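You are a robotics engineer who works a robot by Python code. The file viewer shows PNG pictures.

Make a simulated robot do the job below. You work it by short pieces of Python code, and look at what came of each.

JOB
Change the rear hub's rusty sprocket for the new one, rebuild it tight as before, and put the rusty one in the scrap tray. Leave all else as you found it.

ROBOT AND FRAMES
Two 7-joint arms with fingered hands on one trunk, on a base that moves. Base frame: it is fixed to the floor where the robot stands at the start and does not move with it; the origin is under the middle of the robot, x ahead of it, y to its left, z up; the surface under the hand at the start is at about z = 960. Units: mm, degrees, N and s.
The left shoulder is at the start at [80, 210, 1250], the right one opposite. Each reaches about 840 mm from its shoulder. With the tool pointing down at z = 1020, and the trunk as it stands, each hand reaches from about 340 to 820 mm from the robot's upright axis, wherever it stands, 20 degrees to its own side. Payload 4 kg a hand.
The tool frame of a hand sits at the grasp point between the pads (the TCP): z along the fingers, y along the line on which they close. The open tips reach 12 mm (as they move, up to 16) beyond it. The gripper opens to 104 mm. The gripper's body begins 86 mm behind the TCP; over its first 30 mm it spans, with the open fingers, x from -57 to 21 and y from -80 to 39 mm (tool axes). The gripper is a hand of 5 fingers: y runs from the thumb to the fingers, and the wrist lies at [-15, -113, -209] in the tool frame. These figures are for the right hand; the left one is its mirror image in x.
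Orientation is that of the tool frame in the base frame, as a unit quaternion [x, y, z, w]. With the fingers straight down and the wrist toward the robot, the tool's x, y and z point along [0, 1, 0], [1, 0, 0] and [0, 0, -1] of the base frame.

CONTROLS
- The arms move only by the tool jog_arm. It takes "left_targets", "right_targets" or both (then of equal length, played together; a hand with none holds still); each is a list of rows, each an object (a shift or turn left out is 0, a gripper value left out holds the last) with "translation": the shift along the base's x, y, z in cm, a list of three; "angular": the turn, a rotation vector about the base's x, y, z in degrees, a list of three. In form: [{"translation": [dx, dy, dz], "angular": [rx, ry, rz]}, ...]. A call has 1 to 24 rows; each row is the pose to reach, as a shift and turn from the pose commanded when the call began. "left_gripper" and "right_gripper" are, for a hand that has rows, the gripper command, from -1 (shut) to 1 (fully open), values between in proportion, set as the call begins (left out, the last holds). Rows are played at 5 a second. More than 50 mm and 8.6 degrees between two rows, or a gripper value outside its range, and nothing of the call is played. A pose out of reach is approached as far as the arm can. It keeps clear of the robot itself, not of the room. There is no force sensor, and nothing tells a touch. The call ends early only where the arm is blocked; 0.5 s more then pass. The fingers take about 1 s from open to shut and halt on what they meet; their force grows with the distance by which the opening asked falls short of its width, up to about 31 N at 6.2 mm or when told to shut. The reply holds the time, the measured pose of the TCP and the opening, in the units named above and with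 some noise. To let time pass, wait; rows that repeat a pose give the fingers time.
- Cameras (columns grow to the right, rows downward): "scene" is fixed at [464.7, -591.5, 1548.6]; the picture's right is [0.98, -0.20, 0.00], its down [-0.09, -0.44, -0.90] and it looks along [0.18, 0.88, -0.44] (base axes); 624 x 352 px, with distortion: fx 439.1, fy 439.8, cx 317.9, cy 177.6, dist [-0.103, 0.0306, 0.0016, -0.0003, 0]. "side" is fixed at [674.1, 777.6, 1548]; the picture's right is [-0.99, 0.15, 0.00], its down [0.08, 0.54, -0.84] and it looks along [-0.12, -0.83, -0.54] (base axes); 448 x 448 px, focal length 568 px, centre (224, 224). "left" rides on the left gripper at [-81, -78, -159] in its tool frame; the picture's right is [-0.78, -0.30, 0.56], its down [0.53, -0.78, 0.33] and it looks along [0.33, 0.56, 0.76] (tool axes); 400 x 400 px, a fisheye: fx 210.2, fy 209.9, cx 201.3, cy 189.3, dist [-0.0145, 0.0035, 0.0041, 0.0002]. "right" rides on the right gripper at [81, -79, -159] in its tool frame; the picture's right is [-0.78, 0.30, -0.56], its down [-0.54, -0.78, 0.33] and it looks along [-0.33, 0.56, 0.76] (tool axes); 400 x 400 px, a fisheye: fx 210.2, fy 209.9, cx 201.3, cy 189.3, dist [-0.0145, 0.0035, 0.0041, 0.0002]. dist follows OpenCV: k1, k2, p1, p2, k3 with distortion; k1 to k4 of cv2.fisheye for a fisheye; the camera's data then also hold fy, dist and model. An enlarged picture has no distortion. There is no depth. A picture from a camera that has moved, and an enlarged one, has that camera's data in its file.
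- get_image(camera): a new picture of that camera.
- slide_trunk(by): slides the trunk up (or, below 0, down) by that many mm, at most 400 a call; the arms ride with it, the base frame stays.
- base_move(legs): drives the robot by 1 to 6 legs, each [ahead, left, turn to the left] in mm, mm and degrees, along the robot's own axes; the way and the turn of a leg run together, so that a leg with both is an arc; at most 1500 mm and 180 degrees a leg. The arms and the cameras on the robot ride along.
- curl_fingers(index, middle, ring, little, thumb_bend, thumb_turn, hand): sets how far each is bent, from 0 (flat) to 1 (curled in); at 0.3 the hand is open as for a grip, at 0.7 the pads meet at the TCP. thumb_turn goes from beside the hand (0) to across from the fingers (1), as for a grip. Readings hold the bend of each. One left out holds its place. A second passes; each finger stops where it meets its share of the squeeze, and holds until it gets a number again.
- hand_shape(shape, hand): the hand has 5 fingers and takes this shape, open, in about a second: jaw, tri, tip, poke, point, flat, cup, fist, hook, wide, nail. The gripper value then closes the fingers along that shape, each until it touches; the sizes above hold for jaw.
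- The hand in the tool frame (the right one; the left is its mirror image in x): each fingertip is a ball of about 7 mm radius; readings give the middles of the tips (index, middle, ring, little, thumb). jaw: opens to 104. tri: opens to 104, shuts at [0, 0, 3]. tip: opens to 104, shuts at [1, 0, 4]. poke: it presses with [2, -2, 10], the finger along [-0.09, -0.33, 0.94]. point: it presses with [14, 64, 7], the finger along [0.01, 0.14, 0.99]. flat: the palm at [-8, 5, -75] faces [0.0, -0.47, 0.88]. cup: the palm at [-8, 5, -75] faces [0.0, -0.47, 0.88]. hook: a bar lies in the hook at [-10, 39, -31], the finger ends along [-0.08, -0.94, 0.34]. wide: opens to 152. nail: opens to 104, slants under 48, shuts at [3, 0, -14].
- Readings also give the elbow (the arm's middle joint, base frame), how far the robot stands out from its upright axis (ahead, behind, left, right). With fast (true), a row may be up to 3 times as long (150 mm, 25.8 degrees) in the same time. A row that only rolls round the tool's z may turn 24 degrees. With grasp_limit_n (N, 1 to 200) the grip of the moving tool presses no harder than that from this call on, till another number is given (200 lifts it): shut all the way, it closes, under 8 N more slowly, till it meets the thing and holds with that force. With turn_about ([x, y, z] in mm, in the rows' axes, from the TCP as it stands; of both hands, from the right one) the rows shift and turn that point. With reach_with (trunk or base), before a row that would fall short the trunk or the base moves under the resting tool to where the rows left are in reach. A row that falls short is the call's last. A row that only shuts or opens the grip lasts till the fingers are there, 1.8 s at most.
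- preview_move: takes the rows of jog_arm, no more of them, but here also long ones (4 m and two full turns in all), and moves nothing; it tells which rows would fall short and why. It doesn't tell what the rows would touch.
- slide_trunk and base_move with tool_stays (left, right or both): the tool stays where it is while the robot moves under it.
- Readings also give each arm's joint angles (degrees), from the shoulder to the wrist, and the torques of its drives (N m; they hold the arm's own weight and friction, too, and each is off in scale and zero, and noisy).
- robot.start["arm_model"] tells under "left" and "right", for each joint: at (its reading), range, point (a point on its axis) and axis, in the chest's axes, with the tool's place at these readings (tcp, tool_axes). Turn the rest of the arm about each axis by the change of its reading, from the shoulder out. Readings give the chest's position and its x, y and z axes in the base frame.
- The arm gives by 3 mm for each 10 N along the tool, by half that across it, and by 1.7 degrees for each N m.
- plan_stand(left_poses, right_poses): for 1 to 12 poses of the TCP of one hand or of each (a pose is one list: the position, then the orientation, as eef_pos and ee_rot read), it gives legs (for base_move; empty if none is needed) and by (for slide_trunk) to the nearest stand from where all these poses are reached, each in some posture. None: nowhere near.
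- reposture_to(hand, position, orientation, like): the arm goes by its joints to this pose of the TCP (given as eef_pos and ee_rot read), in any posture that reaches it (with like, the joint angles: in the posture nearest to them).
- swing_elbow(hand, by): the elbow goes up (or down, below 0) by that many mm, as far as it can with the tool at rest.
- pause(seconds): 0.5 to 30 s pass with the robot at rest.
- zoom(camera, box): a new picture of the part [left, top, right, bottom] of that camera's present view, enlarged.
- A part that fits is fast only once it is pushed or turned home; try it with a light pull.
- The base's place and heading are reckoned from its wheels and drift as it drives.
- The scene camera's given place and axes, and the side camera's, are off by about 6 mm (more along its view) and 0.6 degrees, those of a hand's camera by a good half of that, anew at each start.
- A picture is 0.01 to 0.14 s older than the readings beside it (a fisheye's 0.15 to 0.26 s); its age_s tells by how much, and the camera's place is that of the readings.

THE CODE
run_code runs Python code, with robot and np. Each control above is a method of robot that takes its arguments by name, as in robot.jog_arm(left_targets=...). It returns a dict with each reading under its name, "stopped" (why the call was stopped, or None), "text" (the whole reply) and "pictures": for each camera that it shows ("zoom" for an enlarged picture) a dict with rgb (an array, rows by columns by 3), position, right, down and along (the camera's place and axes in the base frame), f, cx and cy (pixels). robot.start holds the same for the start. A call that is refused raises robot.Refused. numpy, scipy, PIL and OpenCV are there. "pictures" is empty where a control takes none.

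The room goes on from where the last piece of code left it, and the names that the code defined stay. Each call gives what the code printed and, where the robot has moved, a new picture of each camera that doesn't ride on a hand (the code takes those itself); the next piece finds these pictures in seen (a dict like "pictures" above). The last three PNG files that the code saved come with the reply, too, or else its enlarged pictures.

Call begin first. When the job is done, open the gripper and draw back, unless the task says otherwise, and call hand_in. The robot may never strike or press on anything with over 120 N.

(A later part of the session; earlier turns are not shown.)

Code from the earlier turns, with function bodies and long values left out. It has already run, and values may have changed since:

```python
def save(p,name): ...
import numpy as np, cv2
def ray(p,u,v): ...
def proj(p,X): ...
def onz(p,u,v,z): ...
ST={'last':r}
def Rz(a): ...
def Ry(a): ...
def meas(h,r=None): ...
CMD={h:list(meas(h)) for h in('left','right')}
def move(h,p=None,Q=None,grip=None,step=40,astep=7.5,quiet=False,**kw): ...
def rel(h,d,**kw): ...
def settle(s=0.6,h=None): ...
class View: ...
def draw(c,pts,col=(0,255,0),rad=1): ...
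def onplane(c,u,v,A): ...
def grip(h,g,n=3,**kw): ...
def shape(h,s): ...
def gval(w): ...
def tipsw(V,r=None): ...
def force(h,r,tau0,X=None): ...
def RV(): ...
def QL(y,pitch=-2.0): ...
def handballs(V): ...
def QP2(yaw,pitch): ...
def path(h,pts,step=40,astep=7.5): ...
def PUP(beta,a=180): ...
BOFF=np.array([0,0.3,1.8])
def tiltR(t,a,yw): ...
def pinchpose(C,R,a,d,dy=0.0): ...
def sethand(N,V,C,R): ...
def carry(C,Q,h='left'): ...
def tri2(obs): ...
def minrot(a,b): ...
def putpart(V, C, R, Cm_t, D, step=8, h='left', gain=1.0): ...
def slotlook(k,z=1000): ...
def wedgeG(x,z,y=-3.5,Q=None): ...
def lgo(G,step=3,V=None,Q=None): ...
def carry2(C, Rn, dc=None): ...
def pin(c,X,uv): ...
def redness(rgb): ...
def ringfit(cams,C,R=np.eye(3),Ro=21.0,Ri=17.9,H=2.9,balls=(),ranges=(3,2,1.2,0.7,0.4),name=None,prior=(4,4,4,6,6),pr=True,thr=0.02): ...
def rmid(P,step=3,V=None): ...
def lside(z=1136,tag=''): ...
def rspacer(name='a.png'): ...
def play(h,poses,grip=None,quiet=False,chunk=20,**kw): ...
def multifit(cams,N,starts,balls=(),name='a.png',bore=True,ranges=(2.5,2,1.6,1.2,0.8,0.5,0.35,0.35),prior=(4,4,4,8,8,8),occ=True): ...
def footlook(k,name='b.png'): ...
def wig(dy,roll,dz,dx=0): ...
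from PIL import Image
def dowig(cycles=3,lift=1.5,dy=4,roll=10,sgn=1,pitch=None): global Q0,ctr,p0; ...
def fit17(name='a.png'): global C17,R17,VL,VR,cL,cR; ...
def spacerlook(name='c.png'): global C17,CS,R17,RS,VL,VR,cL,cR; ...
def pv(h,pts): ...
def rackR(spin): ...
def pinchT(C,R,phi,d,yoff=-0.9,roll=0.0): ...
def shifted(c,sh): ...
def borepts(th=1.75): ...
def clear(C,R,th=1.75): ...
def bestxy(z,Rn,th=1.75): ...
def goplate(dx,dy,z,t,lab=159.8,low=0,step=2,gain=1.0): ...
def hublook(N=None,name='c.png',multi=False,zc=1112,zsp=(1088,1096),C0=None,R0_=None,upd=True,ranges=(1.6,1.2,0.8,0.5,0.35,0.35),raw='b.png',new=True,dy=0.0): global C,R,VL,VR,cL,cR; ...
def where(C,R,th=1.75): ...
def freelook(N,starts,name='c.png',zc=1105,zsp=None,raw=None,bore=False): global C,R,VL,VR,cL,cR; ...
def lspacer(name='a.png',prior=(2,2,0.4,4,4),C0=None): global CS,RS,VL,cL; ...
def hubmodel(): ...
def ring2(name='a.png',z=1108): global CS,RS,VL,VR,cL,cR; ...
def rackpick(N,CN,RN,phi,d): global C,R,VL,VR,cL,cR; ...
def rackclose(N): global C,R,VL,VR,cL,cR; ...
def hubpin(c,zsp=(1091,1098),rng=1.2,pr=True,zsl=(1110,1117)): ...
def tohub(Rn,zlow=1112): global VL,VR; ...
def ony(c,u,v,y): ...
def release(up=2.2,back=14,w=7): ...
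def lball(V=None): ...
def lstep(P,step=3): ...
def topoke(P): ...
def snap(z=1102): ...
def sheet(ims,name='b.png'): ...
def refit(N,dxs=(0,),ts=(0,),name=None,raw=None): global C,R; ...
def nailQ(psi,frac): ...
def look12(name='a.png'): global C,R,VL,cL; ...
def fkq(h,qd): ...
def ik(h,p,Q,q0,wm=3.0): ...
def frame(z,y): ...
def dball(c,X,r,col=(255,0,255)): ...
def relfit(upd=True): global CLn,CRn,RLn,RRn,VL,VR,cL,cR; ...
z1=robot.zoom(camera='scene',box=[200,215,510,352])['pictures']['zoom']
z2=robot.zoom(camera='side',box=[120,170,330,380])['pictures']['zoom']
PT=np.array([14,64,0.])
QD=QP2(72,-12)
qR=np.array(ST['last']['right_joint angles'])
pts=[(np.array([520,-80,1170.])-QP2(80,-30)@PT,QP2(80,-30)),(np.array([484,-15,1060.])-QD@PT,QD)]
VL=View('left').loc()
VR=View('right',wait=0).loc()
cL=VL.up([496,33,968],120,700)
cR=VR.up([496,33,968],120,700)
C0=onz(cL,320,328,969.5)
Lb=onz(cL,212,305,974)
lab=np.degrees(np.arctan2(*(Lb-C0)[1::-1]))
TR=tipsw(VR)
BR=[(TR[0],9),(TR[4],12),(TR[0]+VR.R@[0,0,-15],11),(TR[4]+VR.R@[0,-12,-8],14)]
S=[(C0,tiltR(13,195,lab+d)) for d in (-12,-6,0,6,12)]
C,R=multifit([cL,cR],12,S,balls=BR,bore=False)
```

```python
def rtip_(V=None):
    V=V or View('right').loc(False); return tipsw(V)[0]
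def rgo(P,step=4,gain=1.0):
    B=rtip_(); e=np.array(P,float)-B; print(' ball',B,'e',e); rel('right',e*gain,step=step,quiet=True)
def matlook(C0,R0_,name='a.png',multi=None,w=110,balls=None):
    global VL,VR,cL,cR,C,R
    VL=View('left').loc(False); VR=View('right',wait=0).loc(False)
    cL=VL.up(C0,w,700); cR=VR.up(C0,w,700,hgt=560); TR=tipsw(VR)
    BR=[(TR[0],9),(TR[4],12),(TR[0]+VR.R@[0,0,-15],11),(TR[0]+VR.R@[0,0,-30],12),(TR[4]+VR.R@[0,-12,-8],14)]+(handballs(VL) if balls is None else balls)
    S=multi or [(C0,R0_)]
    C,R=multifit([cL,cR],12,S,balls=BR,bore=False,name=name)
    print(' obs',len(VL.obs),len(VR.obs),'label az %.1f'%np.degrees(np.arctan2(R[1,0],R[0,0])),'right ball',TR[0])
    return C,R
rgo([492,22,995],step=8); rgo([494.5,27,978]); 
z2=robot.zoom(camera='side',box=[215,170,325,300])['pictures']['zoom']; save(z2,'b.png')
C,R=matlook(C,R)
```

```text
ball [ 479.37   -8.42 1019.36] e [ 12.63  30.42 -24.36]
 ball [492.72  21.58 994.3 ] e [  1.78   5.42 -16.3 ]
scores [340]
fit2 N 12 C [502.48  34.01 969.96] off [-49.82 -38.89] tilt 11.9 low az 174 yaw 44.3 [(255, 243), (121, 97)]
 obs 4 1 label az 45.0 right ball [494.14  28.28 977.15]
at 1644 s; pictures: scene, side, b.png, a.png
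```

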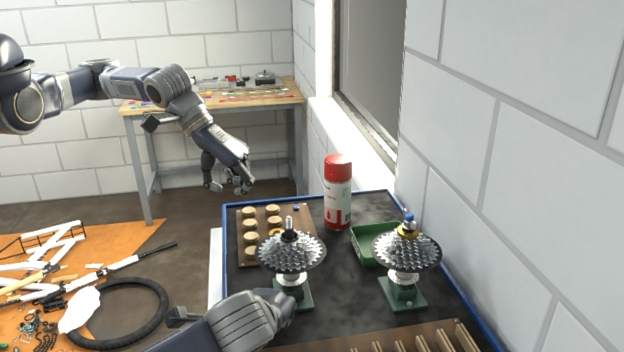

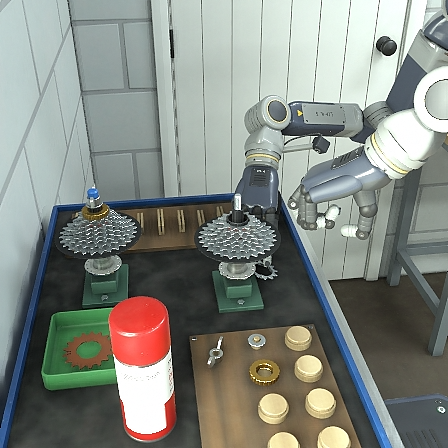

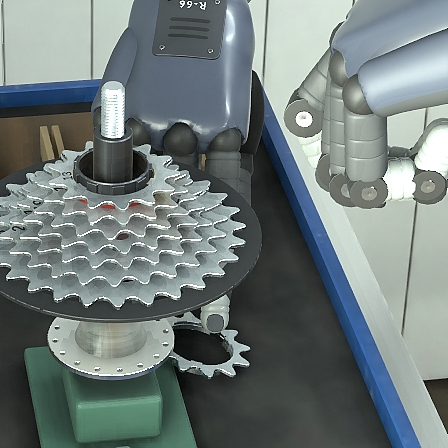

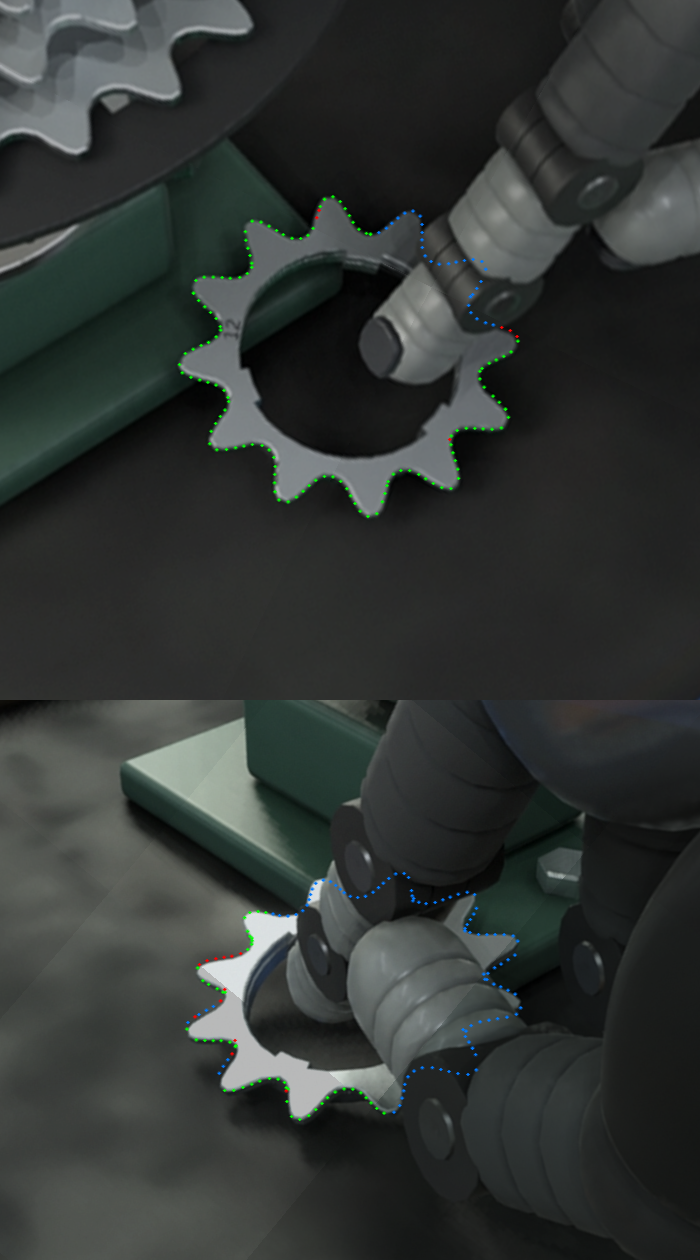

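```python
tauR=np.array(ST['last']['right_joint torques'])
rel('right',[1.0,0.5,-7.8],step=3,quiet=True); settle(0.5); print(rtip_(),force('right',ST['last'],tauR),ST['last']['right_fingertips'][0])
rel('right',[-12.5,-22,0],step=4,quiet=True); settle(0.5); print(force('right',ST['last'],tauR),ST['last']['right_fingertips'][0])
C0=np.array([489,15,965.3])
C,R=matlook(C0,Rz(45),multi=[(C0+[a,b,0],Rz(45+d)) for a in (-2,2) for b in (-2,2) for d in (-10,0,10)])
```

```text
[495.27  28.31 969.68] [ 0.07  0.35 -0.29] [13.0, 58.6, 2.9]
[ 0.5   0.28 -0.46] [14.4, 62.8, 0.6]
scores [347, 346, 168, 143, 139, 127, 121, 113, 105, 95, 82, 82]
fit2 N 12 C [493.04  16.4  967.98] off [-59.26 -56.5 ] tilt 5.2 low az -171 yaw 44.3 [(247, 241), (133, 102)]
 obs 3 1 label az 44.5 right ball [482.53   9.35 972.16]
at 1649 s; pictures: scene, side, a.png
```

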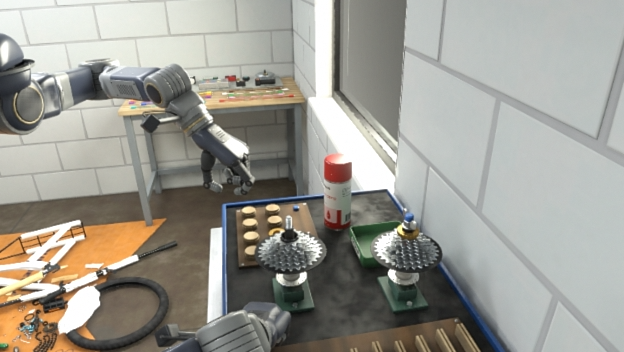

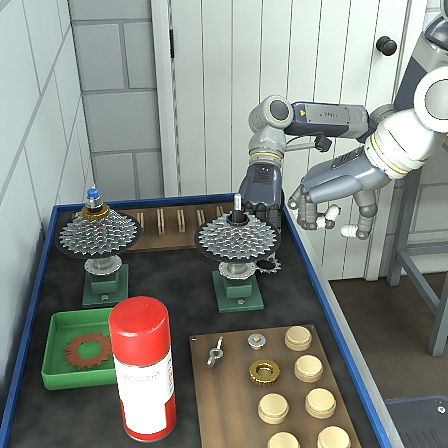

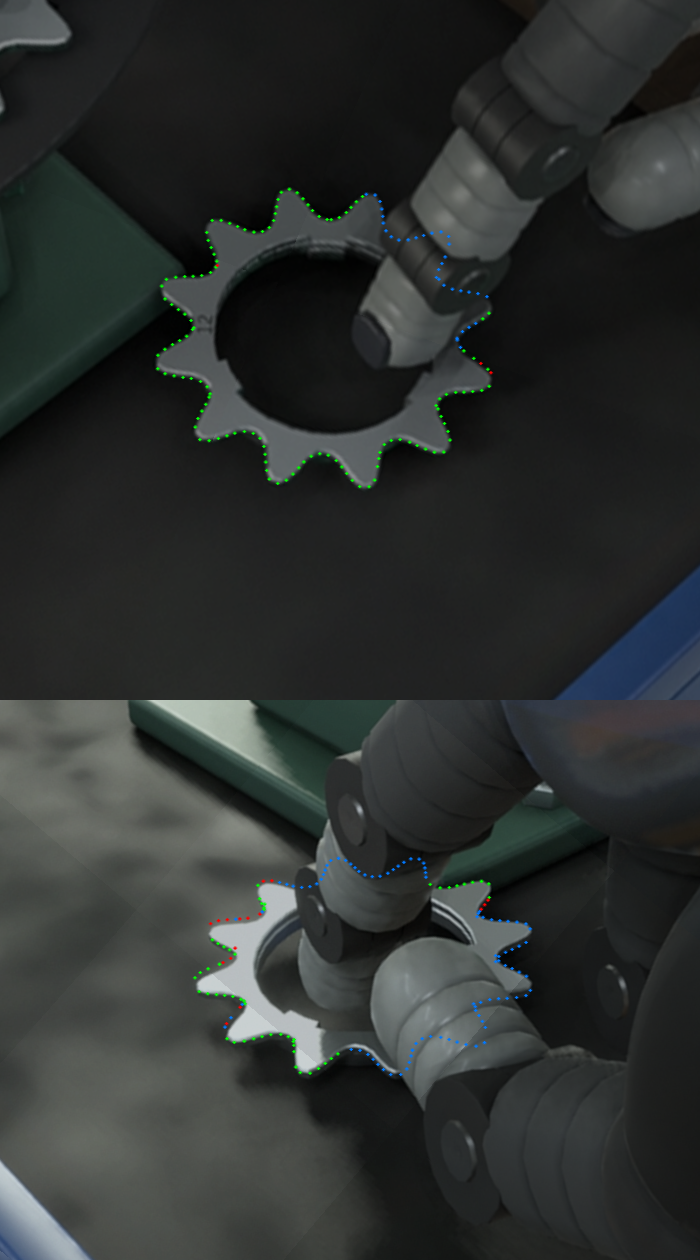

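```python
rel('right',[3,0,-2.0],step=3,quiet=True)
rel('right',[6,-30,0],step=4,quiet=True); settle(0.5); print(force('right',ST['last'],tauR),ST['last']['right_fingertips'][0])
B=rtip_(); C0=np.array([B[0]-1,B[1]+12,966.0])
C,R=matlook(C0,Rz(45),multi=[(C0+[a,b,0],Rz(45+d)) for a in (-2,2) for b in (-2,2) for d in (-10,0,10)])
```

```text
[ 0.86  0.33 -0.47] [14.4, 62.8, 0.6]
scores [92, 92, 88, 85, 85, 81, 80, 77, 72, 72, 72, 64]
fit2 N 12 C [488.38  -4.25 967.54] off [-63.92 -77.15] tilt 6.0 low az 122 yaw 37.1 [(35, 23), (78, 66)]
 obs 4 2 label az 37.1 right ball [491.5  -20.39 970.94]
at 1653 s; pictures: scene, side, a.png
```

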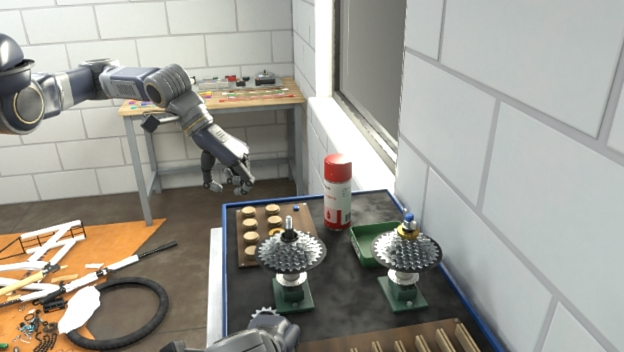

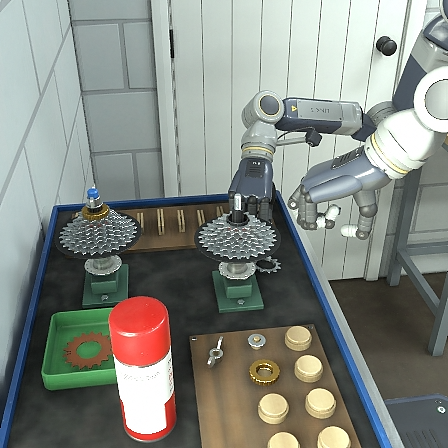

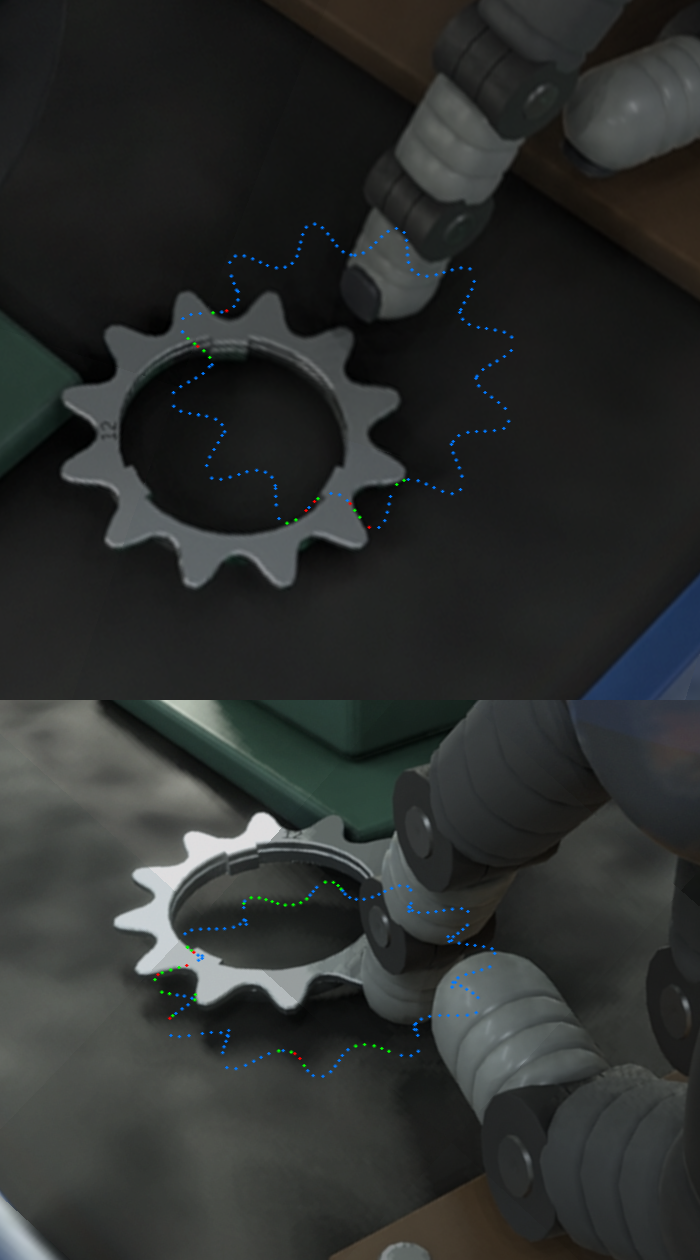

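```python
C0=onz(cL,233,437,966); print(C0)
C,R=multifit([cL,cR],12,[(C0,Rz(45+d)) for d in (-5,0,5)],bore=False,balls=[(tipsw(VR)[0],9),(tipsw(VR)[0]+VR.R@[0,0,-15],11)])
for k in range(5):
    rel('right',[0,0,-1.3],step=2,quiet=True); r=settle(0.5); print(rtip_(),meas('right')[0]-CMD['right'][0],force('right',r,tauR),r['right_fingertips'][0])
```

```text
[493.24  15.65 966.  ]
scores [448, 448, 448]
fit2 N 12 C [492.95  15.83 968.17] off [-59.35 -57.07] tilt 5.0 low az -153 yaw 44.6 [(312, 295), (216, 155)]
[490.91 -20.65 969.97] [-3.07  0.82  3.56] [ 0.67 -0.28 -0.04] [14.4, 62.8, 0.6]
[490.82 -20.84 968.43] [-2.97  1.32  2.66] [ 0.68  0.38 -0.51] [14.4, 62.8, 0.6]
[491.43 -20.91 967.27] [-2.77  2.02  3.36] [ 1.16  0.11 -1.25] [14.4, 62.8, 0.6]
[491.24 -21.11 965.78] [-2.87  1.32  2.36] [ 0.53 -0.26  0.41] [14.4, 62.8, 0.6]
[491.11 -21.26 965.37] [-2.97  1.22  3.16] [ 0.25 -0.32  0.71] [14.4, 62.8, 0.6]
at 1660 s; pictures: scene, side, a.png
```

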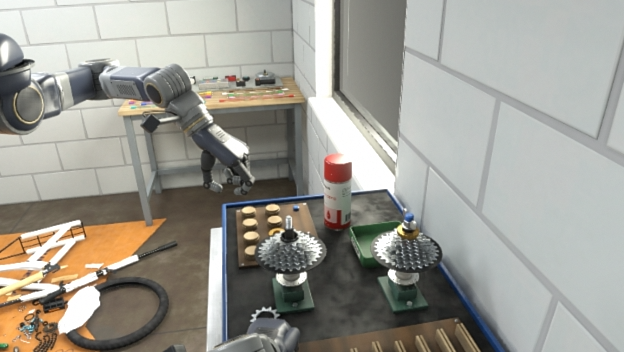

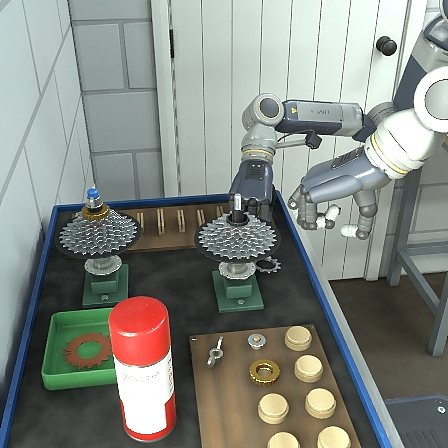

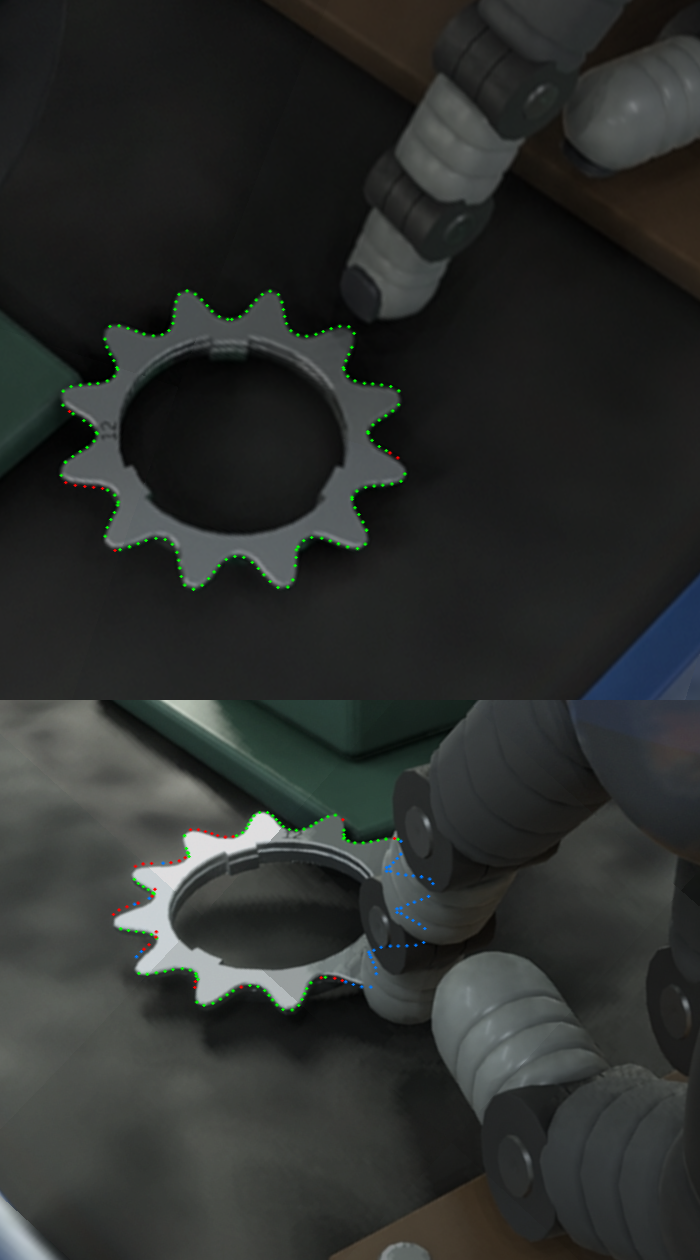

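```python
VL=View('left').loc(False); VR=View('right',wait=0).loc(False); B=tipsw(VR)[0]
cL=VL.up(B,40,600); cR=VR.up(B,40,600)
for c in (cL,cR): dball(c,B,7)
Image.fromarray(np.hstack([cL['rgb'],cR['rgb']])).save('a.png'); print(B,BOFF,cL['position'],cR['position'],len(VL.obs),len(VR.obs))
```

```text
[492.21 -20.33 965.59] [0.  0.3 1.8] [ 342.11  159.53 1289.69] [ 375.78 -158.99 1092.86] 4 2
at 1661 s; pictures: scene, side, a.png
```

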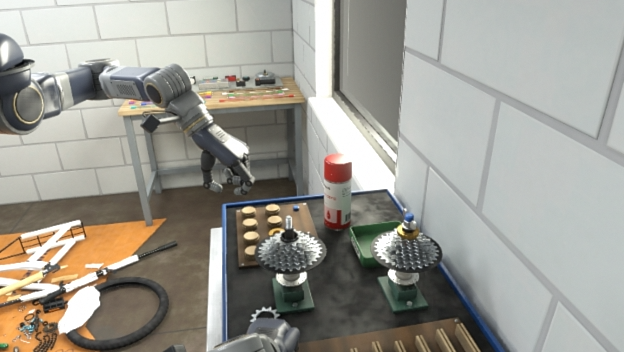

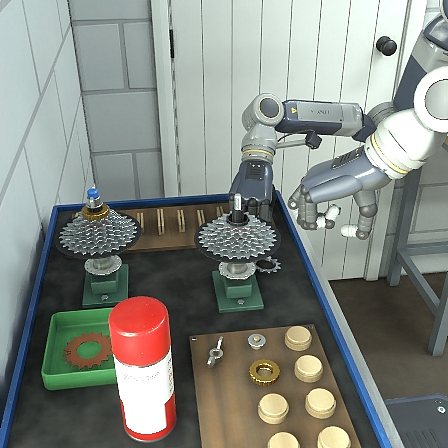

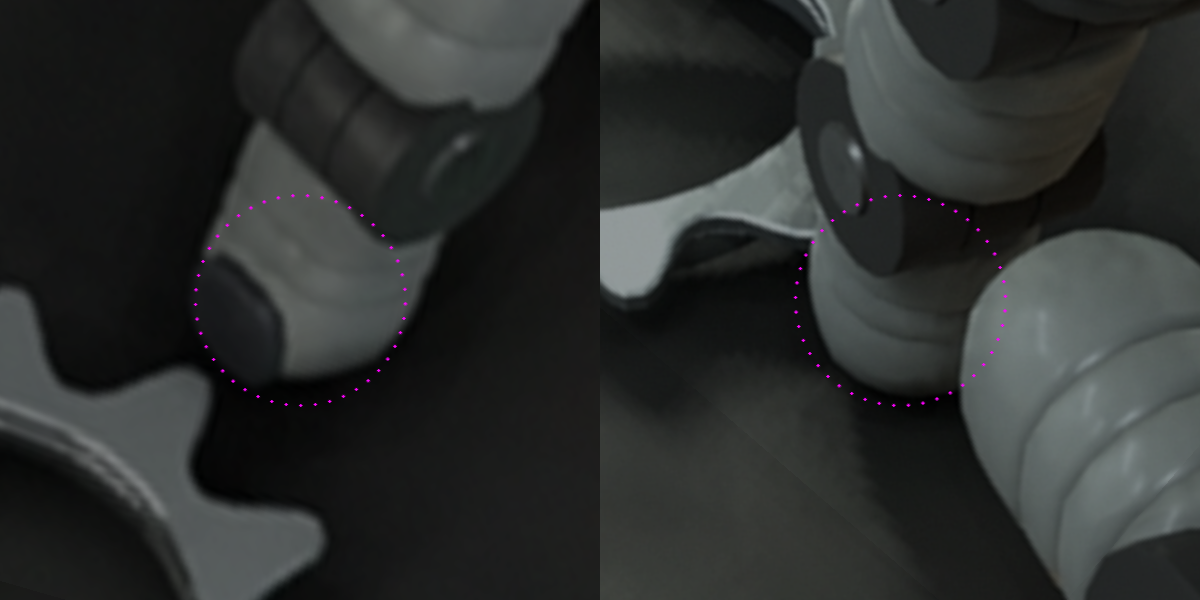

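```python
ZM=CMD['right'][0][2]
rel('right',[0,0,16],step=8,quiet=True); rel('right',[-0.5,30,0],step=10,quiet=True); rel('right',[0,0,-15.7],step=5,quiet=True); print(rtip_())
rel('right',[-2,-22,0],step=3,quiet=True); settle(0.5); print(force('right',ST['last'],tauR),ST['last']['right_fingertips'][0])
B=rtip_(); C0=np.array([B[0]+1,B[1]+11,966.0])
C,R=matlook(C0,Rz(45),multi=[(C0+[a,b,0],Rz(45+d)) for a in (-2,2) for b in (-2,2) for d in (-10,0,10)])
```

```text
[490.81   9.58 964.47]
[ 0.02 -0.05  2.56] [14.6, 61.7, -0.3]
scores [343, 339, 339, 339, 337, 332, 161, 148, 129, 128, 128, 97]
fit2 N 12 C [491.03  -2.36 965.91] off [-61.27 -75.26] tilt 1.8 low az 34 yaw 42.7 [(256, 239), (148, 104)]
 obs 4 2 label az 42.7 right ball [487.62 -13.35 965.14]
at 1669 s; pictures: scene, side, a.png
```

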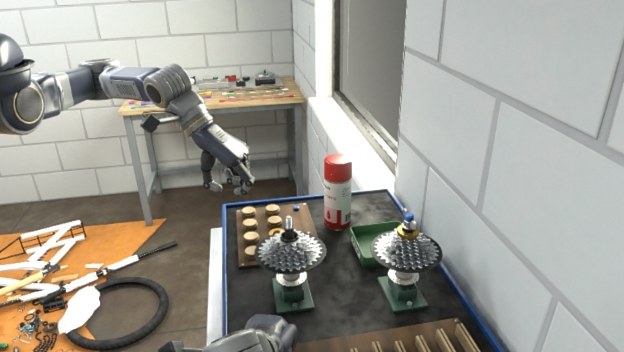

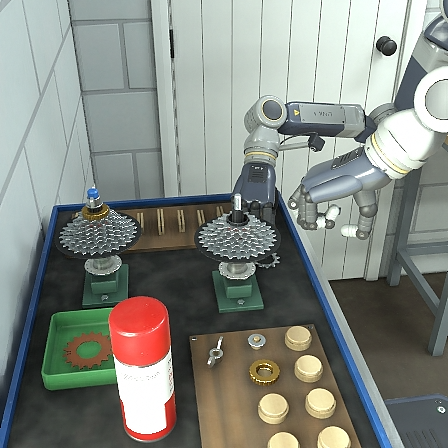

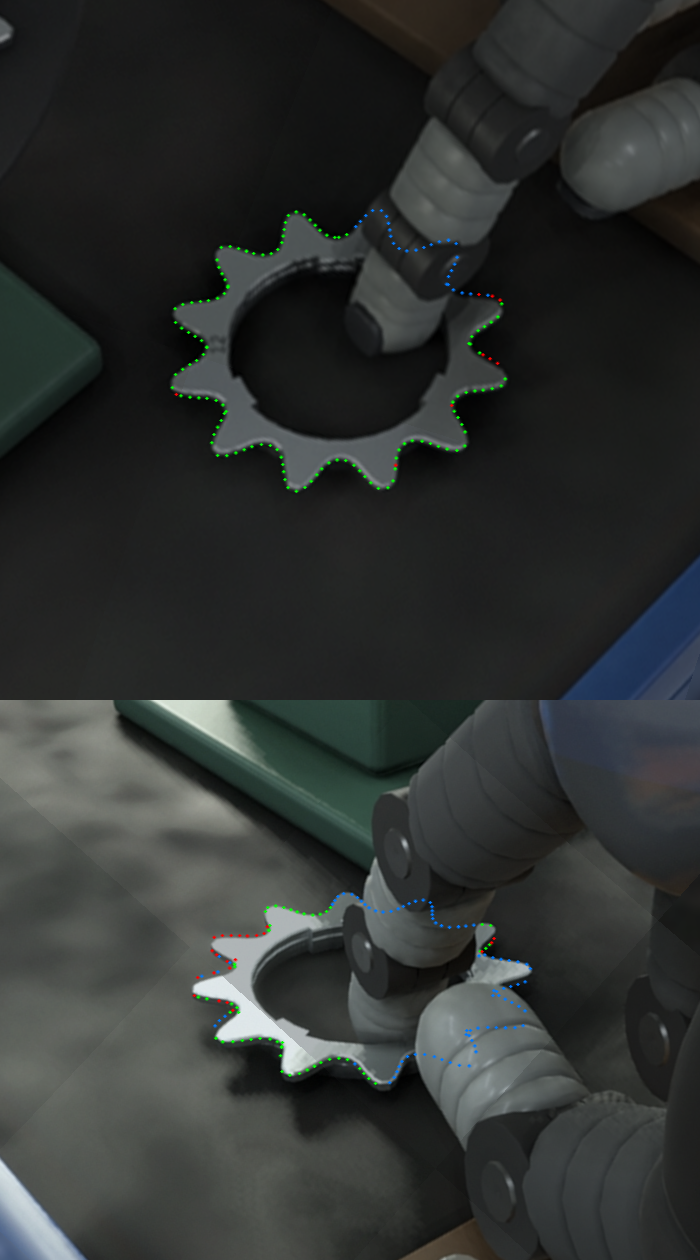

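```python
rel('right',[4.5,10,0.6],step=4,quiet=True)
rel('right',[37.5,-31,-0.2],step=4,quiet=True); settle(0.5); print(force('right',ST['last'],tauR),ST['last']['right_fingertips'][0])
rel('right',[-6,5,0],step=4,quiet=True); rel('right',[0,0,20],step=8,quiet=True); rel('right',[30,0,0],step=10,quiet=True)
C0=np.array([522,-28,965.6])
C,R=matlook(C0,Rz(45),multi=[(C0+[a,b,0],Rz(43+d)) for a in (-2,2) for b in (-2,2) for d in (-10,0,10)])
```

```text
[-0.53  3.6   1.88] [13.9, 63.2, 0.4]
scores [512, 511, 511, 511, 254, 244, 217, 205, 204, 199, 190, 146]
fit2 N 12 C [520.11 -27.1  966.03] off [ -32.19 -100.  ] tilt 1.3 low az 1 yaw 33.0 [(312, 292), (274, 217)]
 obs 5 2 label az 33.0 right ball [555.29 -28.25 984.6 ]
at 1677 s; pictures: scene, side, a.png
```

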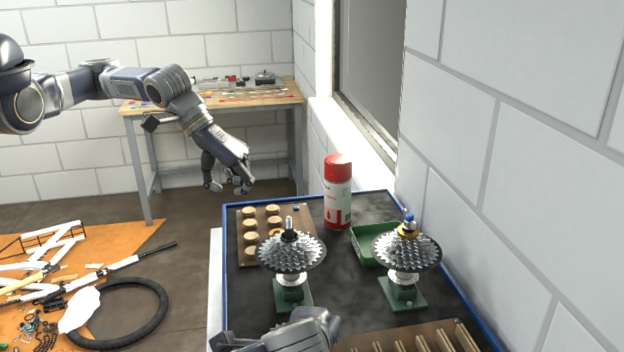

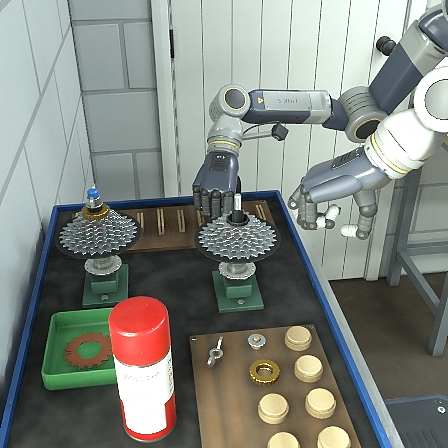

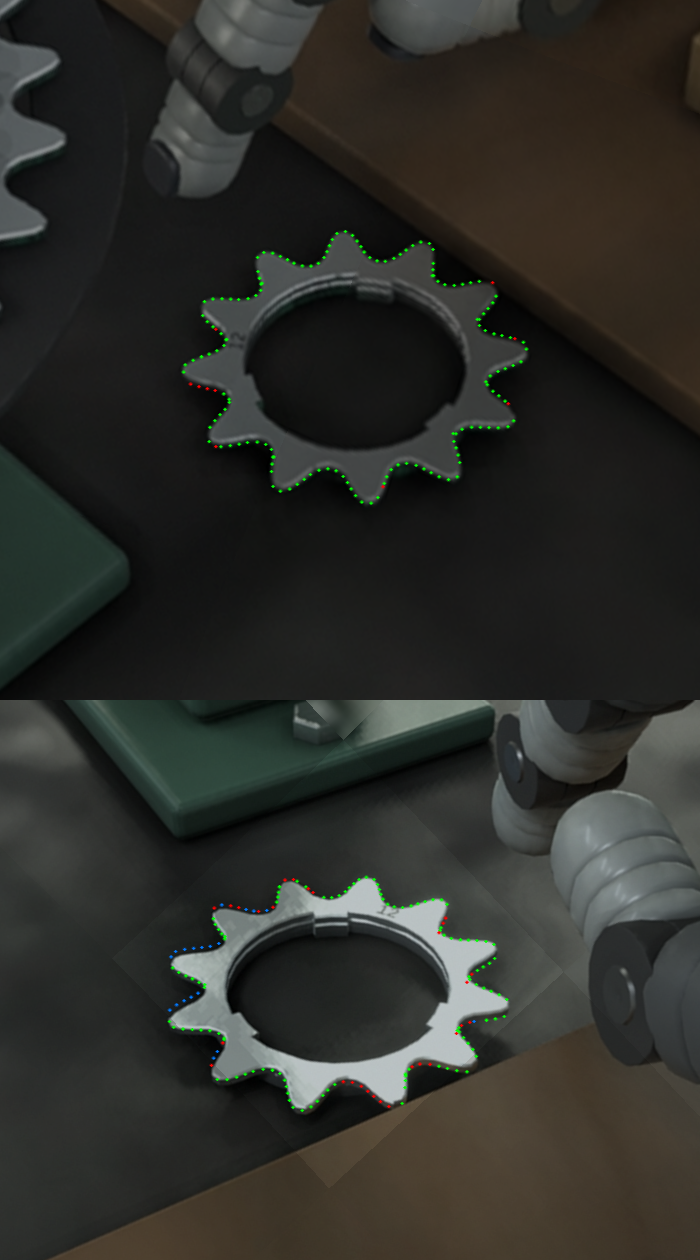

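```python
CW,RW=C.copy(),R.copy()
for uv in ((375,287),(250,385),(442,418)):
    X=onz(cL,*uv,965.5); v=X-CW; print('tab az',np.degrees(np.arctan2(v[1],v[0])),np.hypot(*v[:2]))
move('left',[480,130,1210],QP2(-50,0),step=30,quiet=True)
grip('left',gval(60),n=1,grasp_limit_n=200); shape('left','tri'); w,T=grip('left',gval(14),n=6); print(w,T.tolist())
p1=[([495,100,1210],QP2(-100,10)),([495,90,1210],QP2(-140,35)),([475,60,1190],PUP(40,183))]
print(pv('left',p1))
play('left',path('left',p1,step=35))
p2=[([440,-10,1130],PUP(45,183)),([455,-28,1050],PUP(45,183)),([480,-28,1005],PUP(45,183)),([507,-28,982],PUP(45,183))]
print(pv('left',p2))
q=np.array(ST['last']['left_joint angles'])
for p_,Q_ in p2:
    q,e,m=ik('left',np.array(p_,float),Q_,q); print(q.round(0),round(e,1),round(m),fkq('left',q)[2][[3,5,6]].round(0).tolist())
```

```text
tab az -58.4690982886477 15.33722110685677
tab az 60.72035641827959 17.024966326922055
tab az -176.46871283753057 17.613321521524256
14.6 [[-8.5, 14.3, 3.9], [7.9, 14.2, 4.6], [24.9, -7.3, -55.1], [35.9, -8.1, -61.5], [0.7, -15.0, 2.9]]
every row is in reach
left t 1689.0 pos [ 477.    58.9 1189.9] err [ 2.  -1.1 -0.1] roterr [-0.11  0.31 -0.1 ] w 14.6 J [21.6, 99.0, -83.6, 99.4, 87.3, -92.7, -99.0] stop None
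every row is in reach
[  8.  96. -93.  94.  88. -87. -90.] 0.0 28 [[374.0, 272.0, 1376.0], [373.0, -29.0, 1358.0], [383.0, -28.0, 1289.0]]
[  4.  85. -99.  87.  78. -81. -91.] 0.0 34 [[378.0, 251.0, 1323.0], [388.0, -47.0, 1278.0], [398.0, -46.0, 1209.0]]
[  3.  78. -99.  80.  71. -78. -97.] 0.0 37 [[373.0, 247.0, 1284.0], [413.0, -47.0, 1233.0], [423.0, -46.0, 1164.0]]
[   2.   74.  -97.   72.   69.  -77. -103.] 0.0 38 [[369.0, 241.0, 1263.0], [440.0, -47.0, 1210.0], [450.0, -46.0, 1141.0]]
at 1689 s; pictures: scene, side
```

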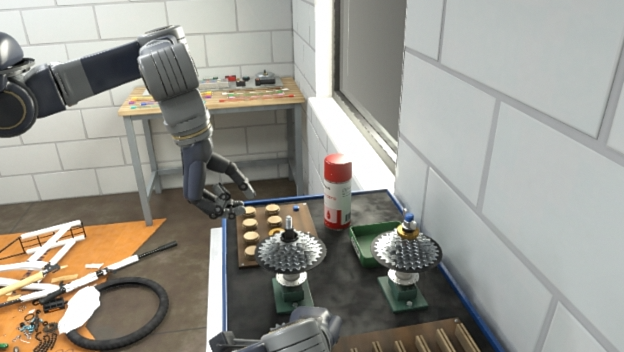

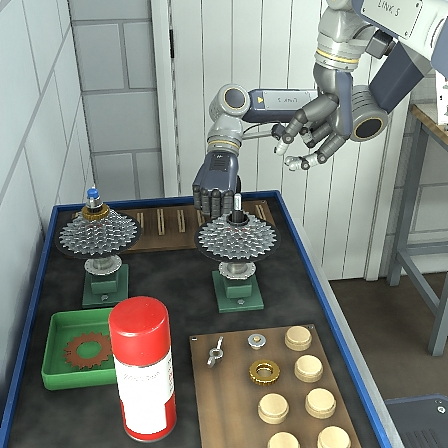

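```python
move('left',[455,0,1120],PUP(45,183),step=25,quiet=True); settle(0.5)
p,Qm=meas('left'); u,v=proj(seen['scene'],[p+Qm@[0,0,-35]])[0]; print(u,v)
z1=robot.zoom(camera='scene',box=[int(u-62),int(v-40),int(u+62),int(v+30)])['pictures']['zoom']
T=p+np.array(ST['last']['left_fingertips'])@Qm.T
z1['rgb']=z1['rgb'].copy()
for i in (0,1,4): dball(z1,T[i],7)
for yy in range(0,70,10):
    for zz in range(-90,11,10): draw(z1,[p+Qm@[8,yy,zz]],(255,255,0) if (yy==0 or zz==0) else (0,255,0))
Image.fromarray(cv2.resize(z1['rgb'],None,fx=2,fy=2,interpolation=cv2.INTER_CUBIC)).save('a.png')
```

```text
223.88955734281558 245.6697373201282
at 1691 s; pictures: scene, side, a.png
```

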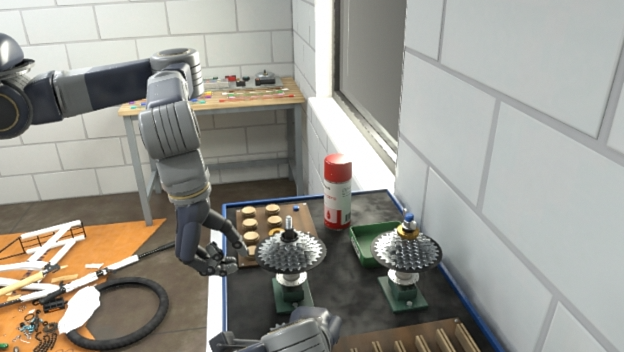

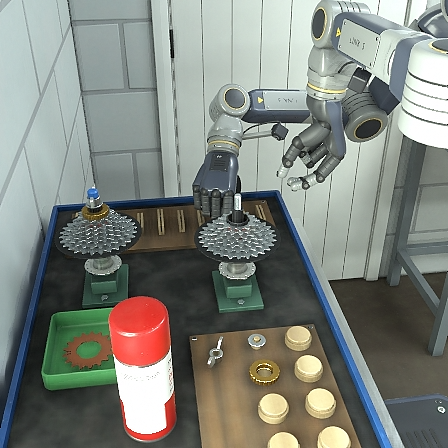

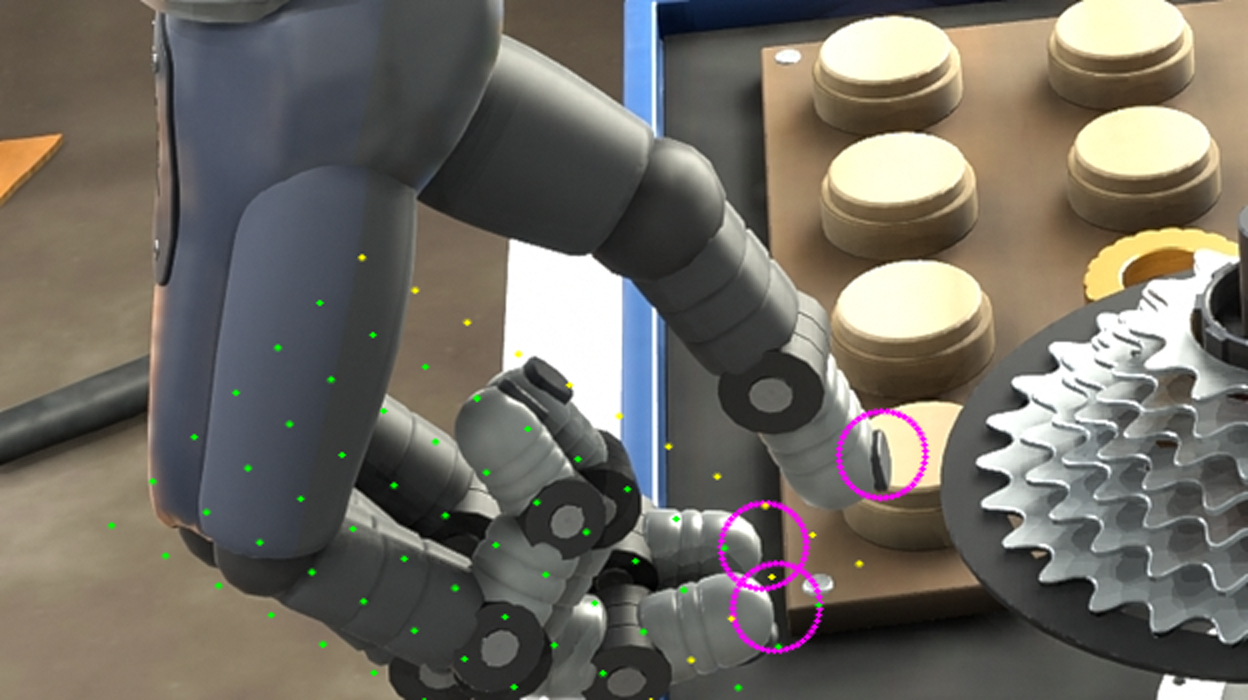

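```python
u,v=proj(seen['side'],[p+Qm@[0,10,-30]])[0]; print(u,v)
z2=robot.zoom(camera='side',box=[int(u-45),int(v-45),int(u+45),int(v+45)])['pictures']['zoom']; z2['rgb']=z2['rgb'].copy()
for i in (0,1,4): dball(z2,T[i],7)
Image.fromarray(cv2.resize(z2['rgb'],None,fx=2,fy=2,interpolation=cv2.INTER_CUBIC)).save('a.png')
u,v=proj(seen['scene'],[p+Qm@[0,10,-30]])[0]
z1=robot.zoom(camera='scene',box=[int(u-62),int(v-35),int(u+62),int(v+35)])['pictures']['zoom']; z1['rgb']=z1['rgb'].copy()
for i in (0,1,4): dball(z1,T[i],7)
Image.fromarray(cv2.resize(z1['rgb'],None,fx=2,fy=2,interpolation=cv2.INTER_CUBIC)).save('b.png')
```

```text
306.38561076522706 167.71088830203877
at 1691 s; pictures: a.png, b.png
```

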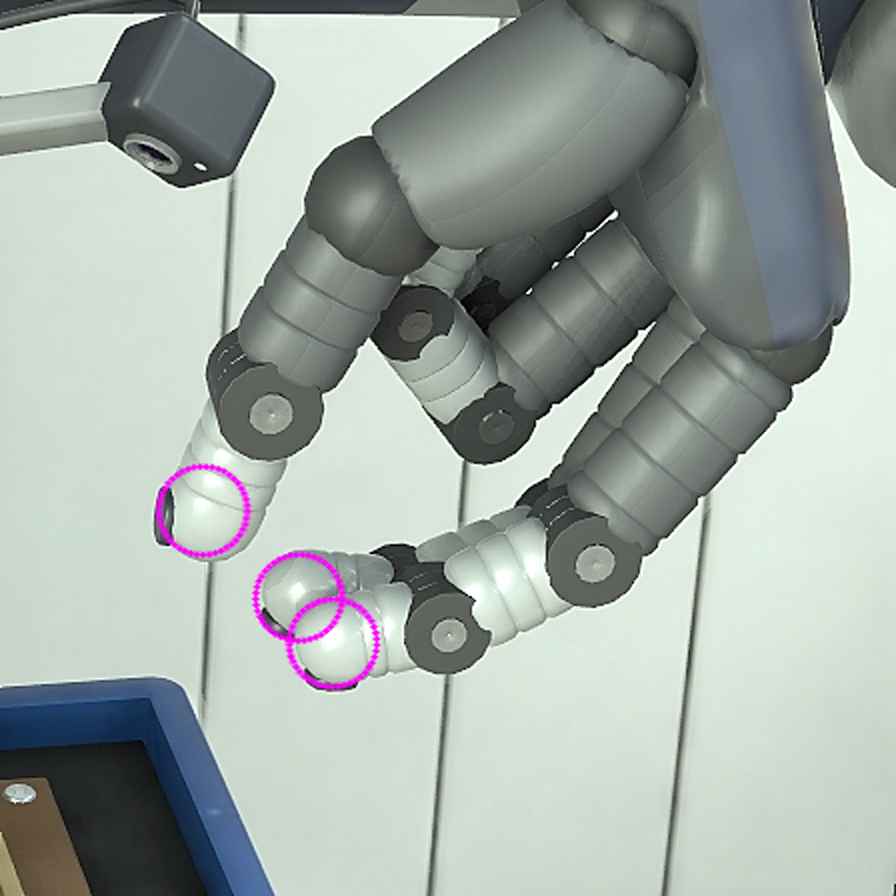

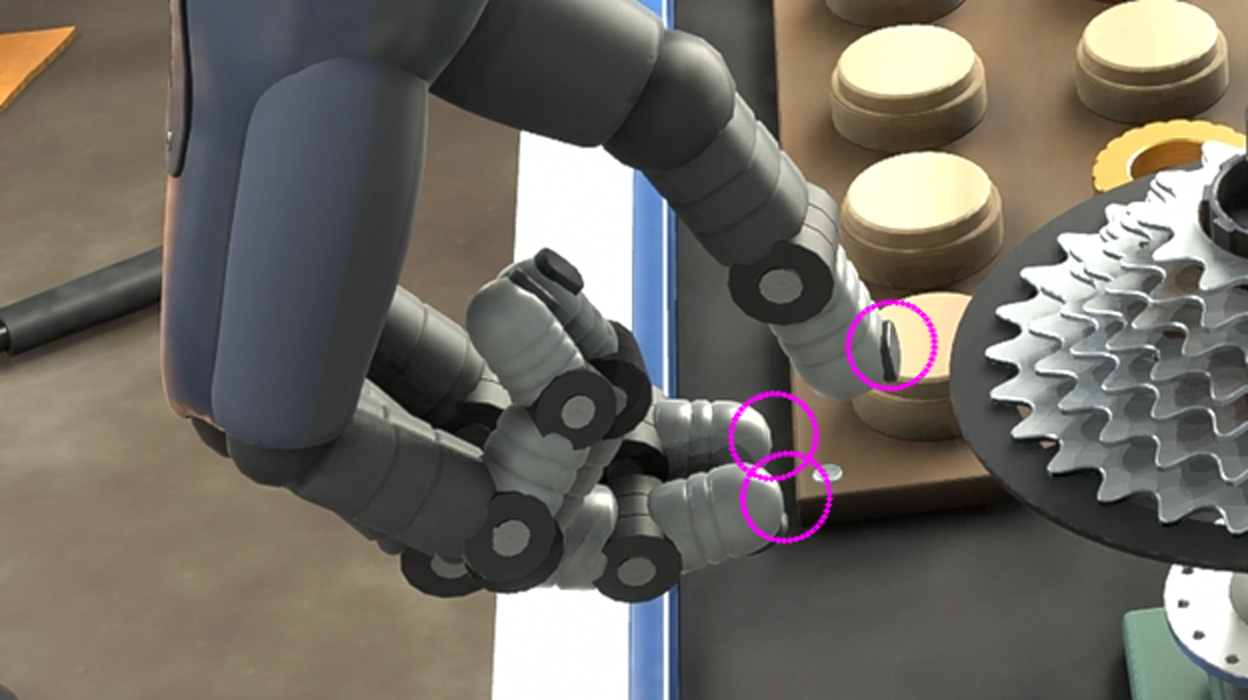

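```python
PTR=np.array([14.4,63,-0.7]); QD2=Ry(14)@QP2(80,-12)
def rballp(V=None):
    V=V or View('right').loc(False); return V.p+V.R@PTR
def rgo(P,step=4,gain=1.0,Q=None):
    B=rballp(); e=np.array(P,float)-B; print(' rball',B,'e',e); rel('right',e*gain,step=step,quiet=True)
p,Qc=CMD['right']; tip=p+Qc@PTR
print(pv('right',[(tip-QD2@PTR,QD2),(tip+[-8,0,-18]-QD2@PTR,QD2)]))
play('right',path('right',[(tip+[0,0,4]-QD2@PTR,QD2)],step=8,astep=4))
rgo([545,-26,980])
w,T=grip('left',gval(21),n=4,grasp_limit_n=10); print(w,T[[0,1,4]].tolist())
FT=(T[0]+T[1])/2; QW=PUP(45,183)
def lfing(V=None):
    V=V or View('left').loc(False); T=tipsw(V); return (T[0]+T[1])/2
def lgo(P,step=4,gain=1.0,V=None):
    B=lfing(V); e=np.array(P,float)-B; print(' lfing',B,'e',e); rel('left',e*gain,step=step,quiet=True)
play('left',path('left',[([455,-28,1075],QW),(np.array([468,-30,1005])-QW@FT,QW)],step=20))
lgo([478,-29.5,985])
C,R=matlook(CW,RW,w=130)
```

```text
every row is in reach
right t 1692.7 pos [555.1 -91.4 975. ] err [-1.64  1.25  1.  ] roterr [-0.31  0.2  -0.1 ] w 0.0 J [18.9, 51.1, -39.3, 45.0, -102.7, 85.4, 111.5] stop None
 rball [554.59 -28.58 989.15] e [-9.59  2.58 -9.15]
21.9 [[-8.5, 17.9, 3.7], [8.1, 18.1, 3.6], [0.5, -18.6, 2.7]]
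left t 1697.4 pos [ 480.3  -31.5 1020.7] err [ 2.16 -1.83  0.39] roterr [-0.08  0.28  0.13] w 21.9 J [2.7, 81.9, -100.2, 80.8, 75.4, -77.7, -95.7] stop None
 lfing [ 470.68  -32.22 1005.75] e [  7.32   2.72 -20.75]
scores [422]
fit2 N 12 C [520.29 -27.17 966.09] off [ -32.01 -100.07] tilt 1.6 low az 54 yaw 33.1 [(243, 213), (261, 209)]
 obs 2 2 label az 33.1 right ball [545.69 -25.57 979.35]
at 1700 s; pictures: scene, side, a.png
```

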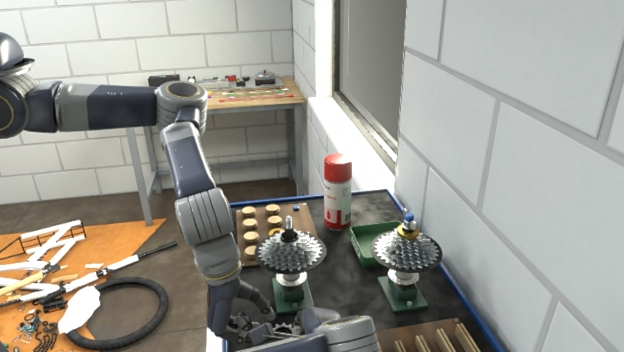

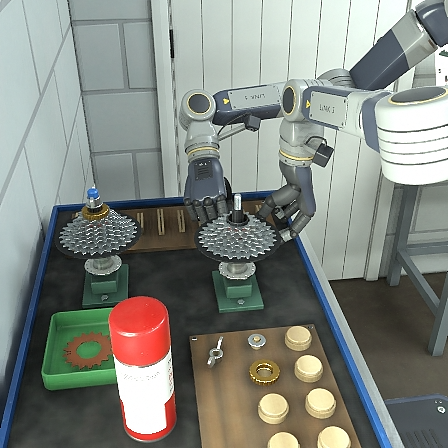

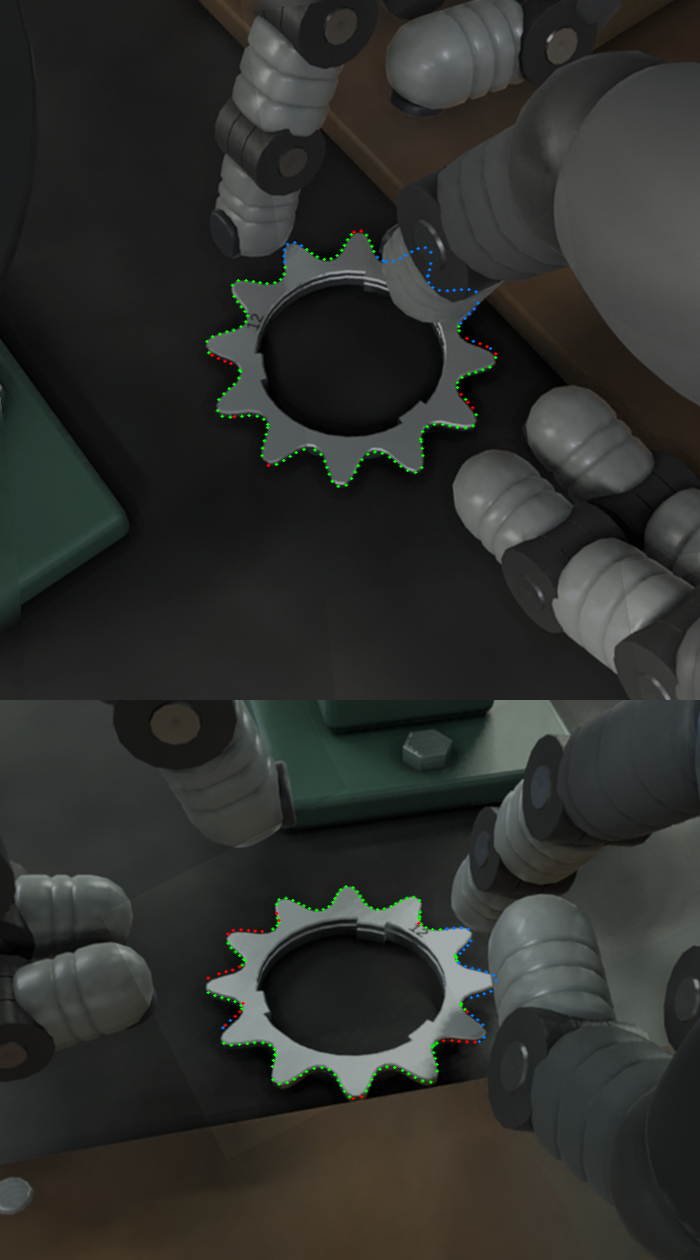

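```python
tauR=np.array(ST['last']['right_joint torques'])
rgo([544.6,-26,974])
ims=[]
def rsnap(X,w=120,hg=340,size=700):
    V=View('right').loc(False); return V.up(X,w,size,hgt=hg)['rgb']
for d in ([0.3,0,-2.2],[1.5,0.1,-1.2],[1.8,0.1,-1.2],[1.8,0.1,-1.2]):
    rel('right',d,step=1.5,quiet=True); ims.append(rsnap([520,-27,972])); print(rballp(),force('right',ST['last'],tauR),ST['last']['right_fingertips'][0])
sheet(ims,'b.png')
```

```text
rball [545.42 -25.89 980.48] e [-0.82 -0.11 -6.48]
[544.57 -26.6  972.46] [ 0.2  -0.16 -0.12] [13.9, 63.2, 0.4]
[546.34 -26.39 971.32] [ 0.36 -0.48  0.62] [13.6, 63.2, 0.0]
[548.04 -26.2  970.49] [0.31 0.41 0.76] [13.4, 61.9, 0.2]
[549.51 -25.25 969.69] [-0.33  0.75  2.8 ] [14.0, 61.5, 0.0]
at 1708 s; pictures: scene, side, b.png
```

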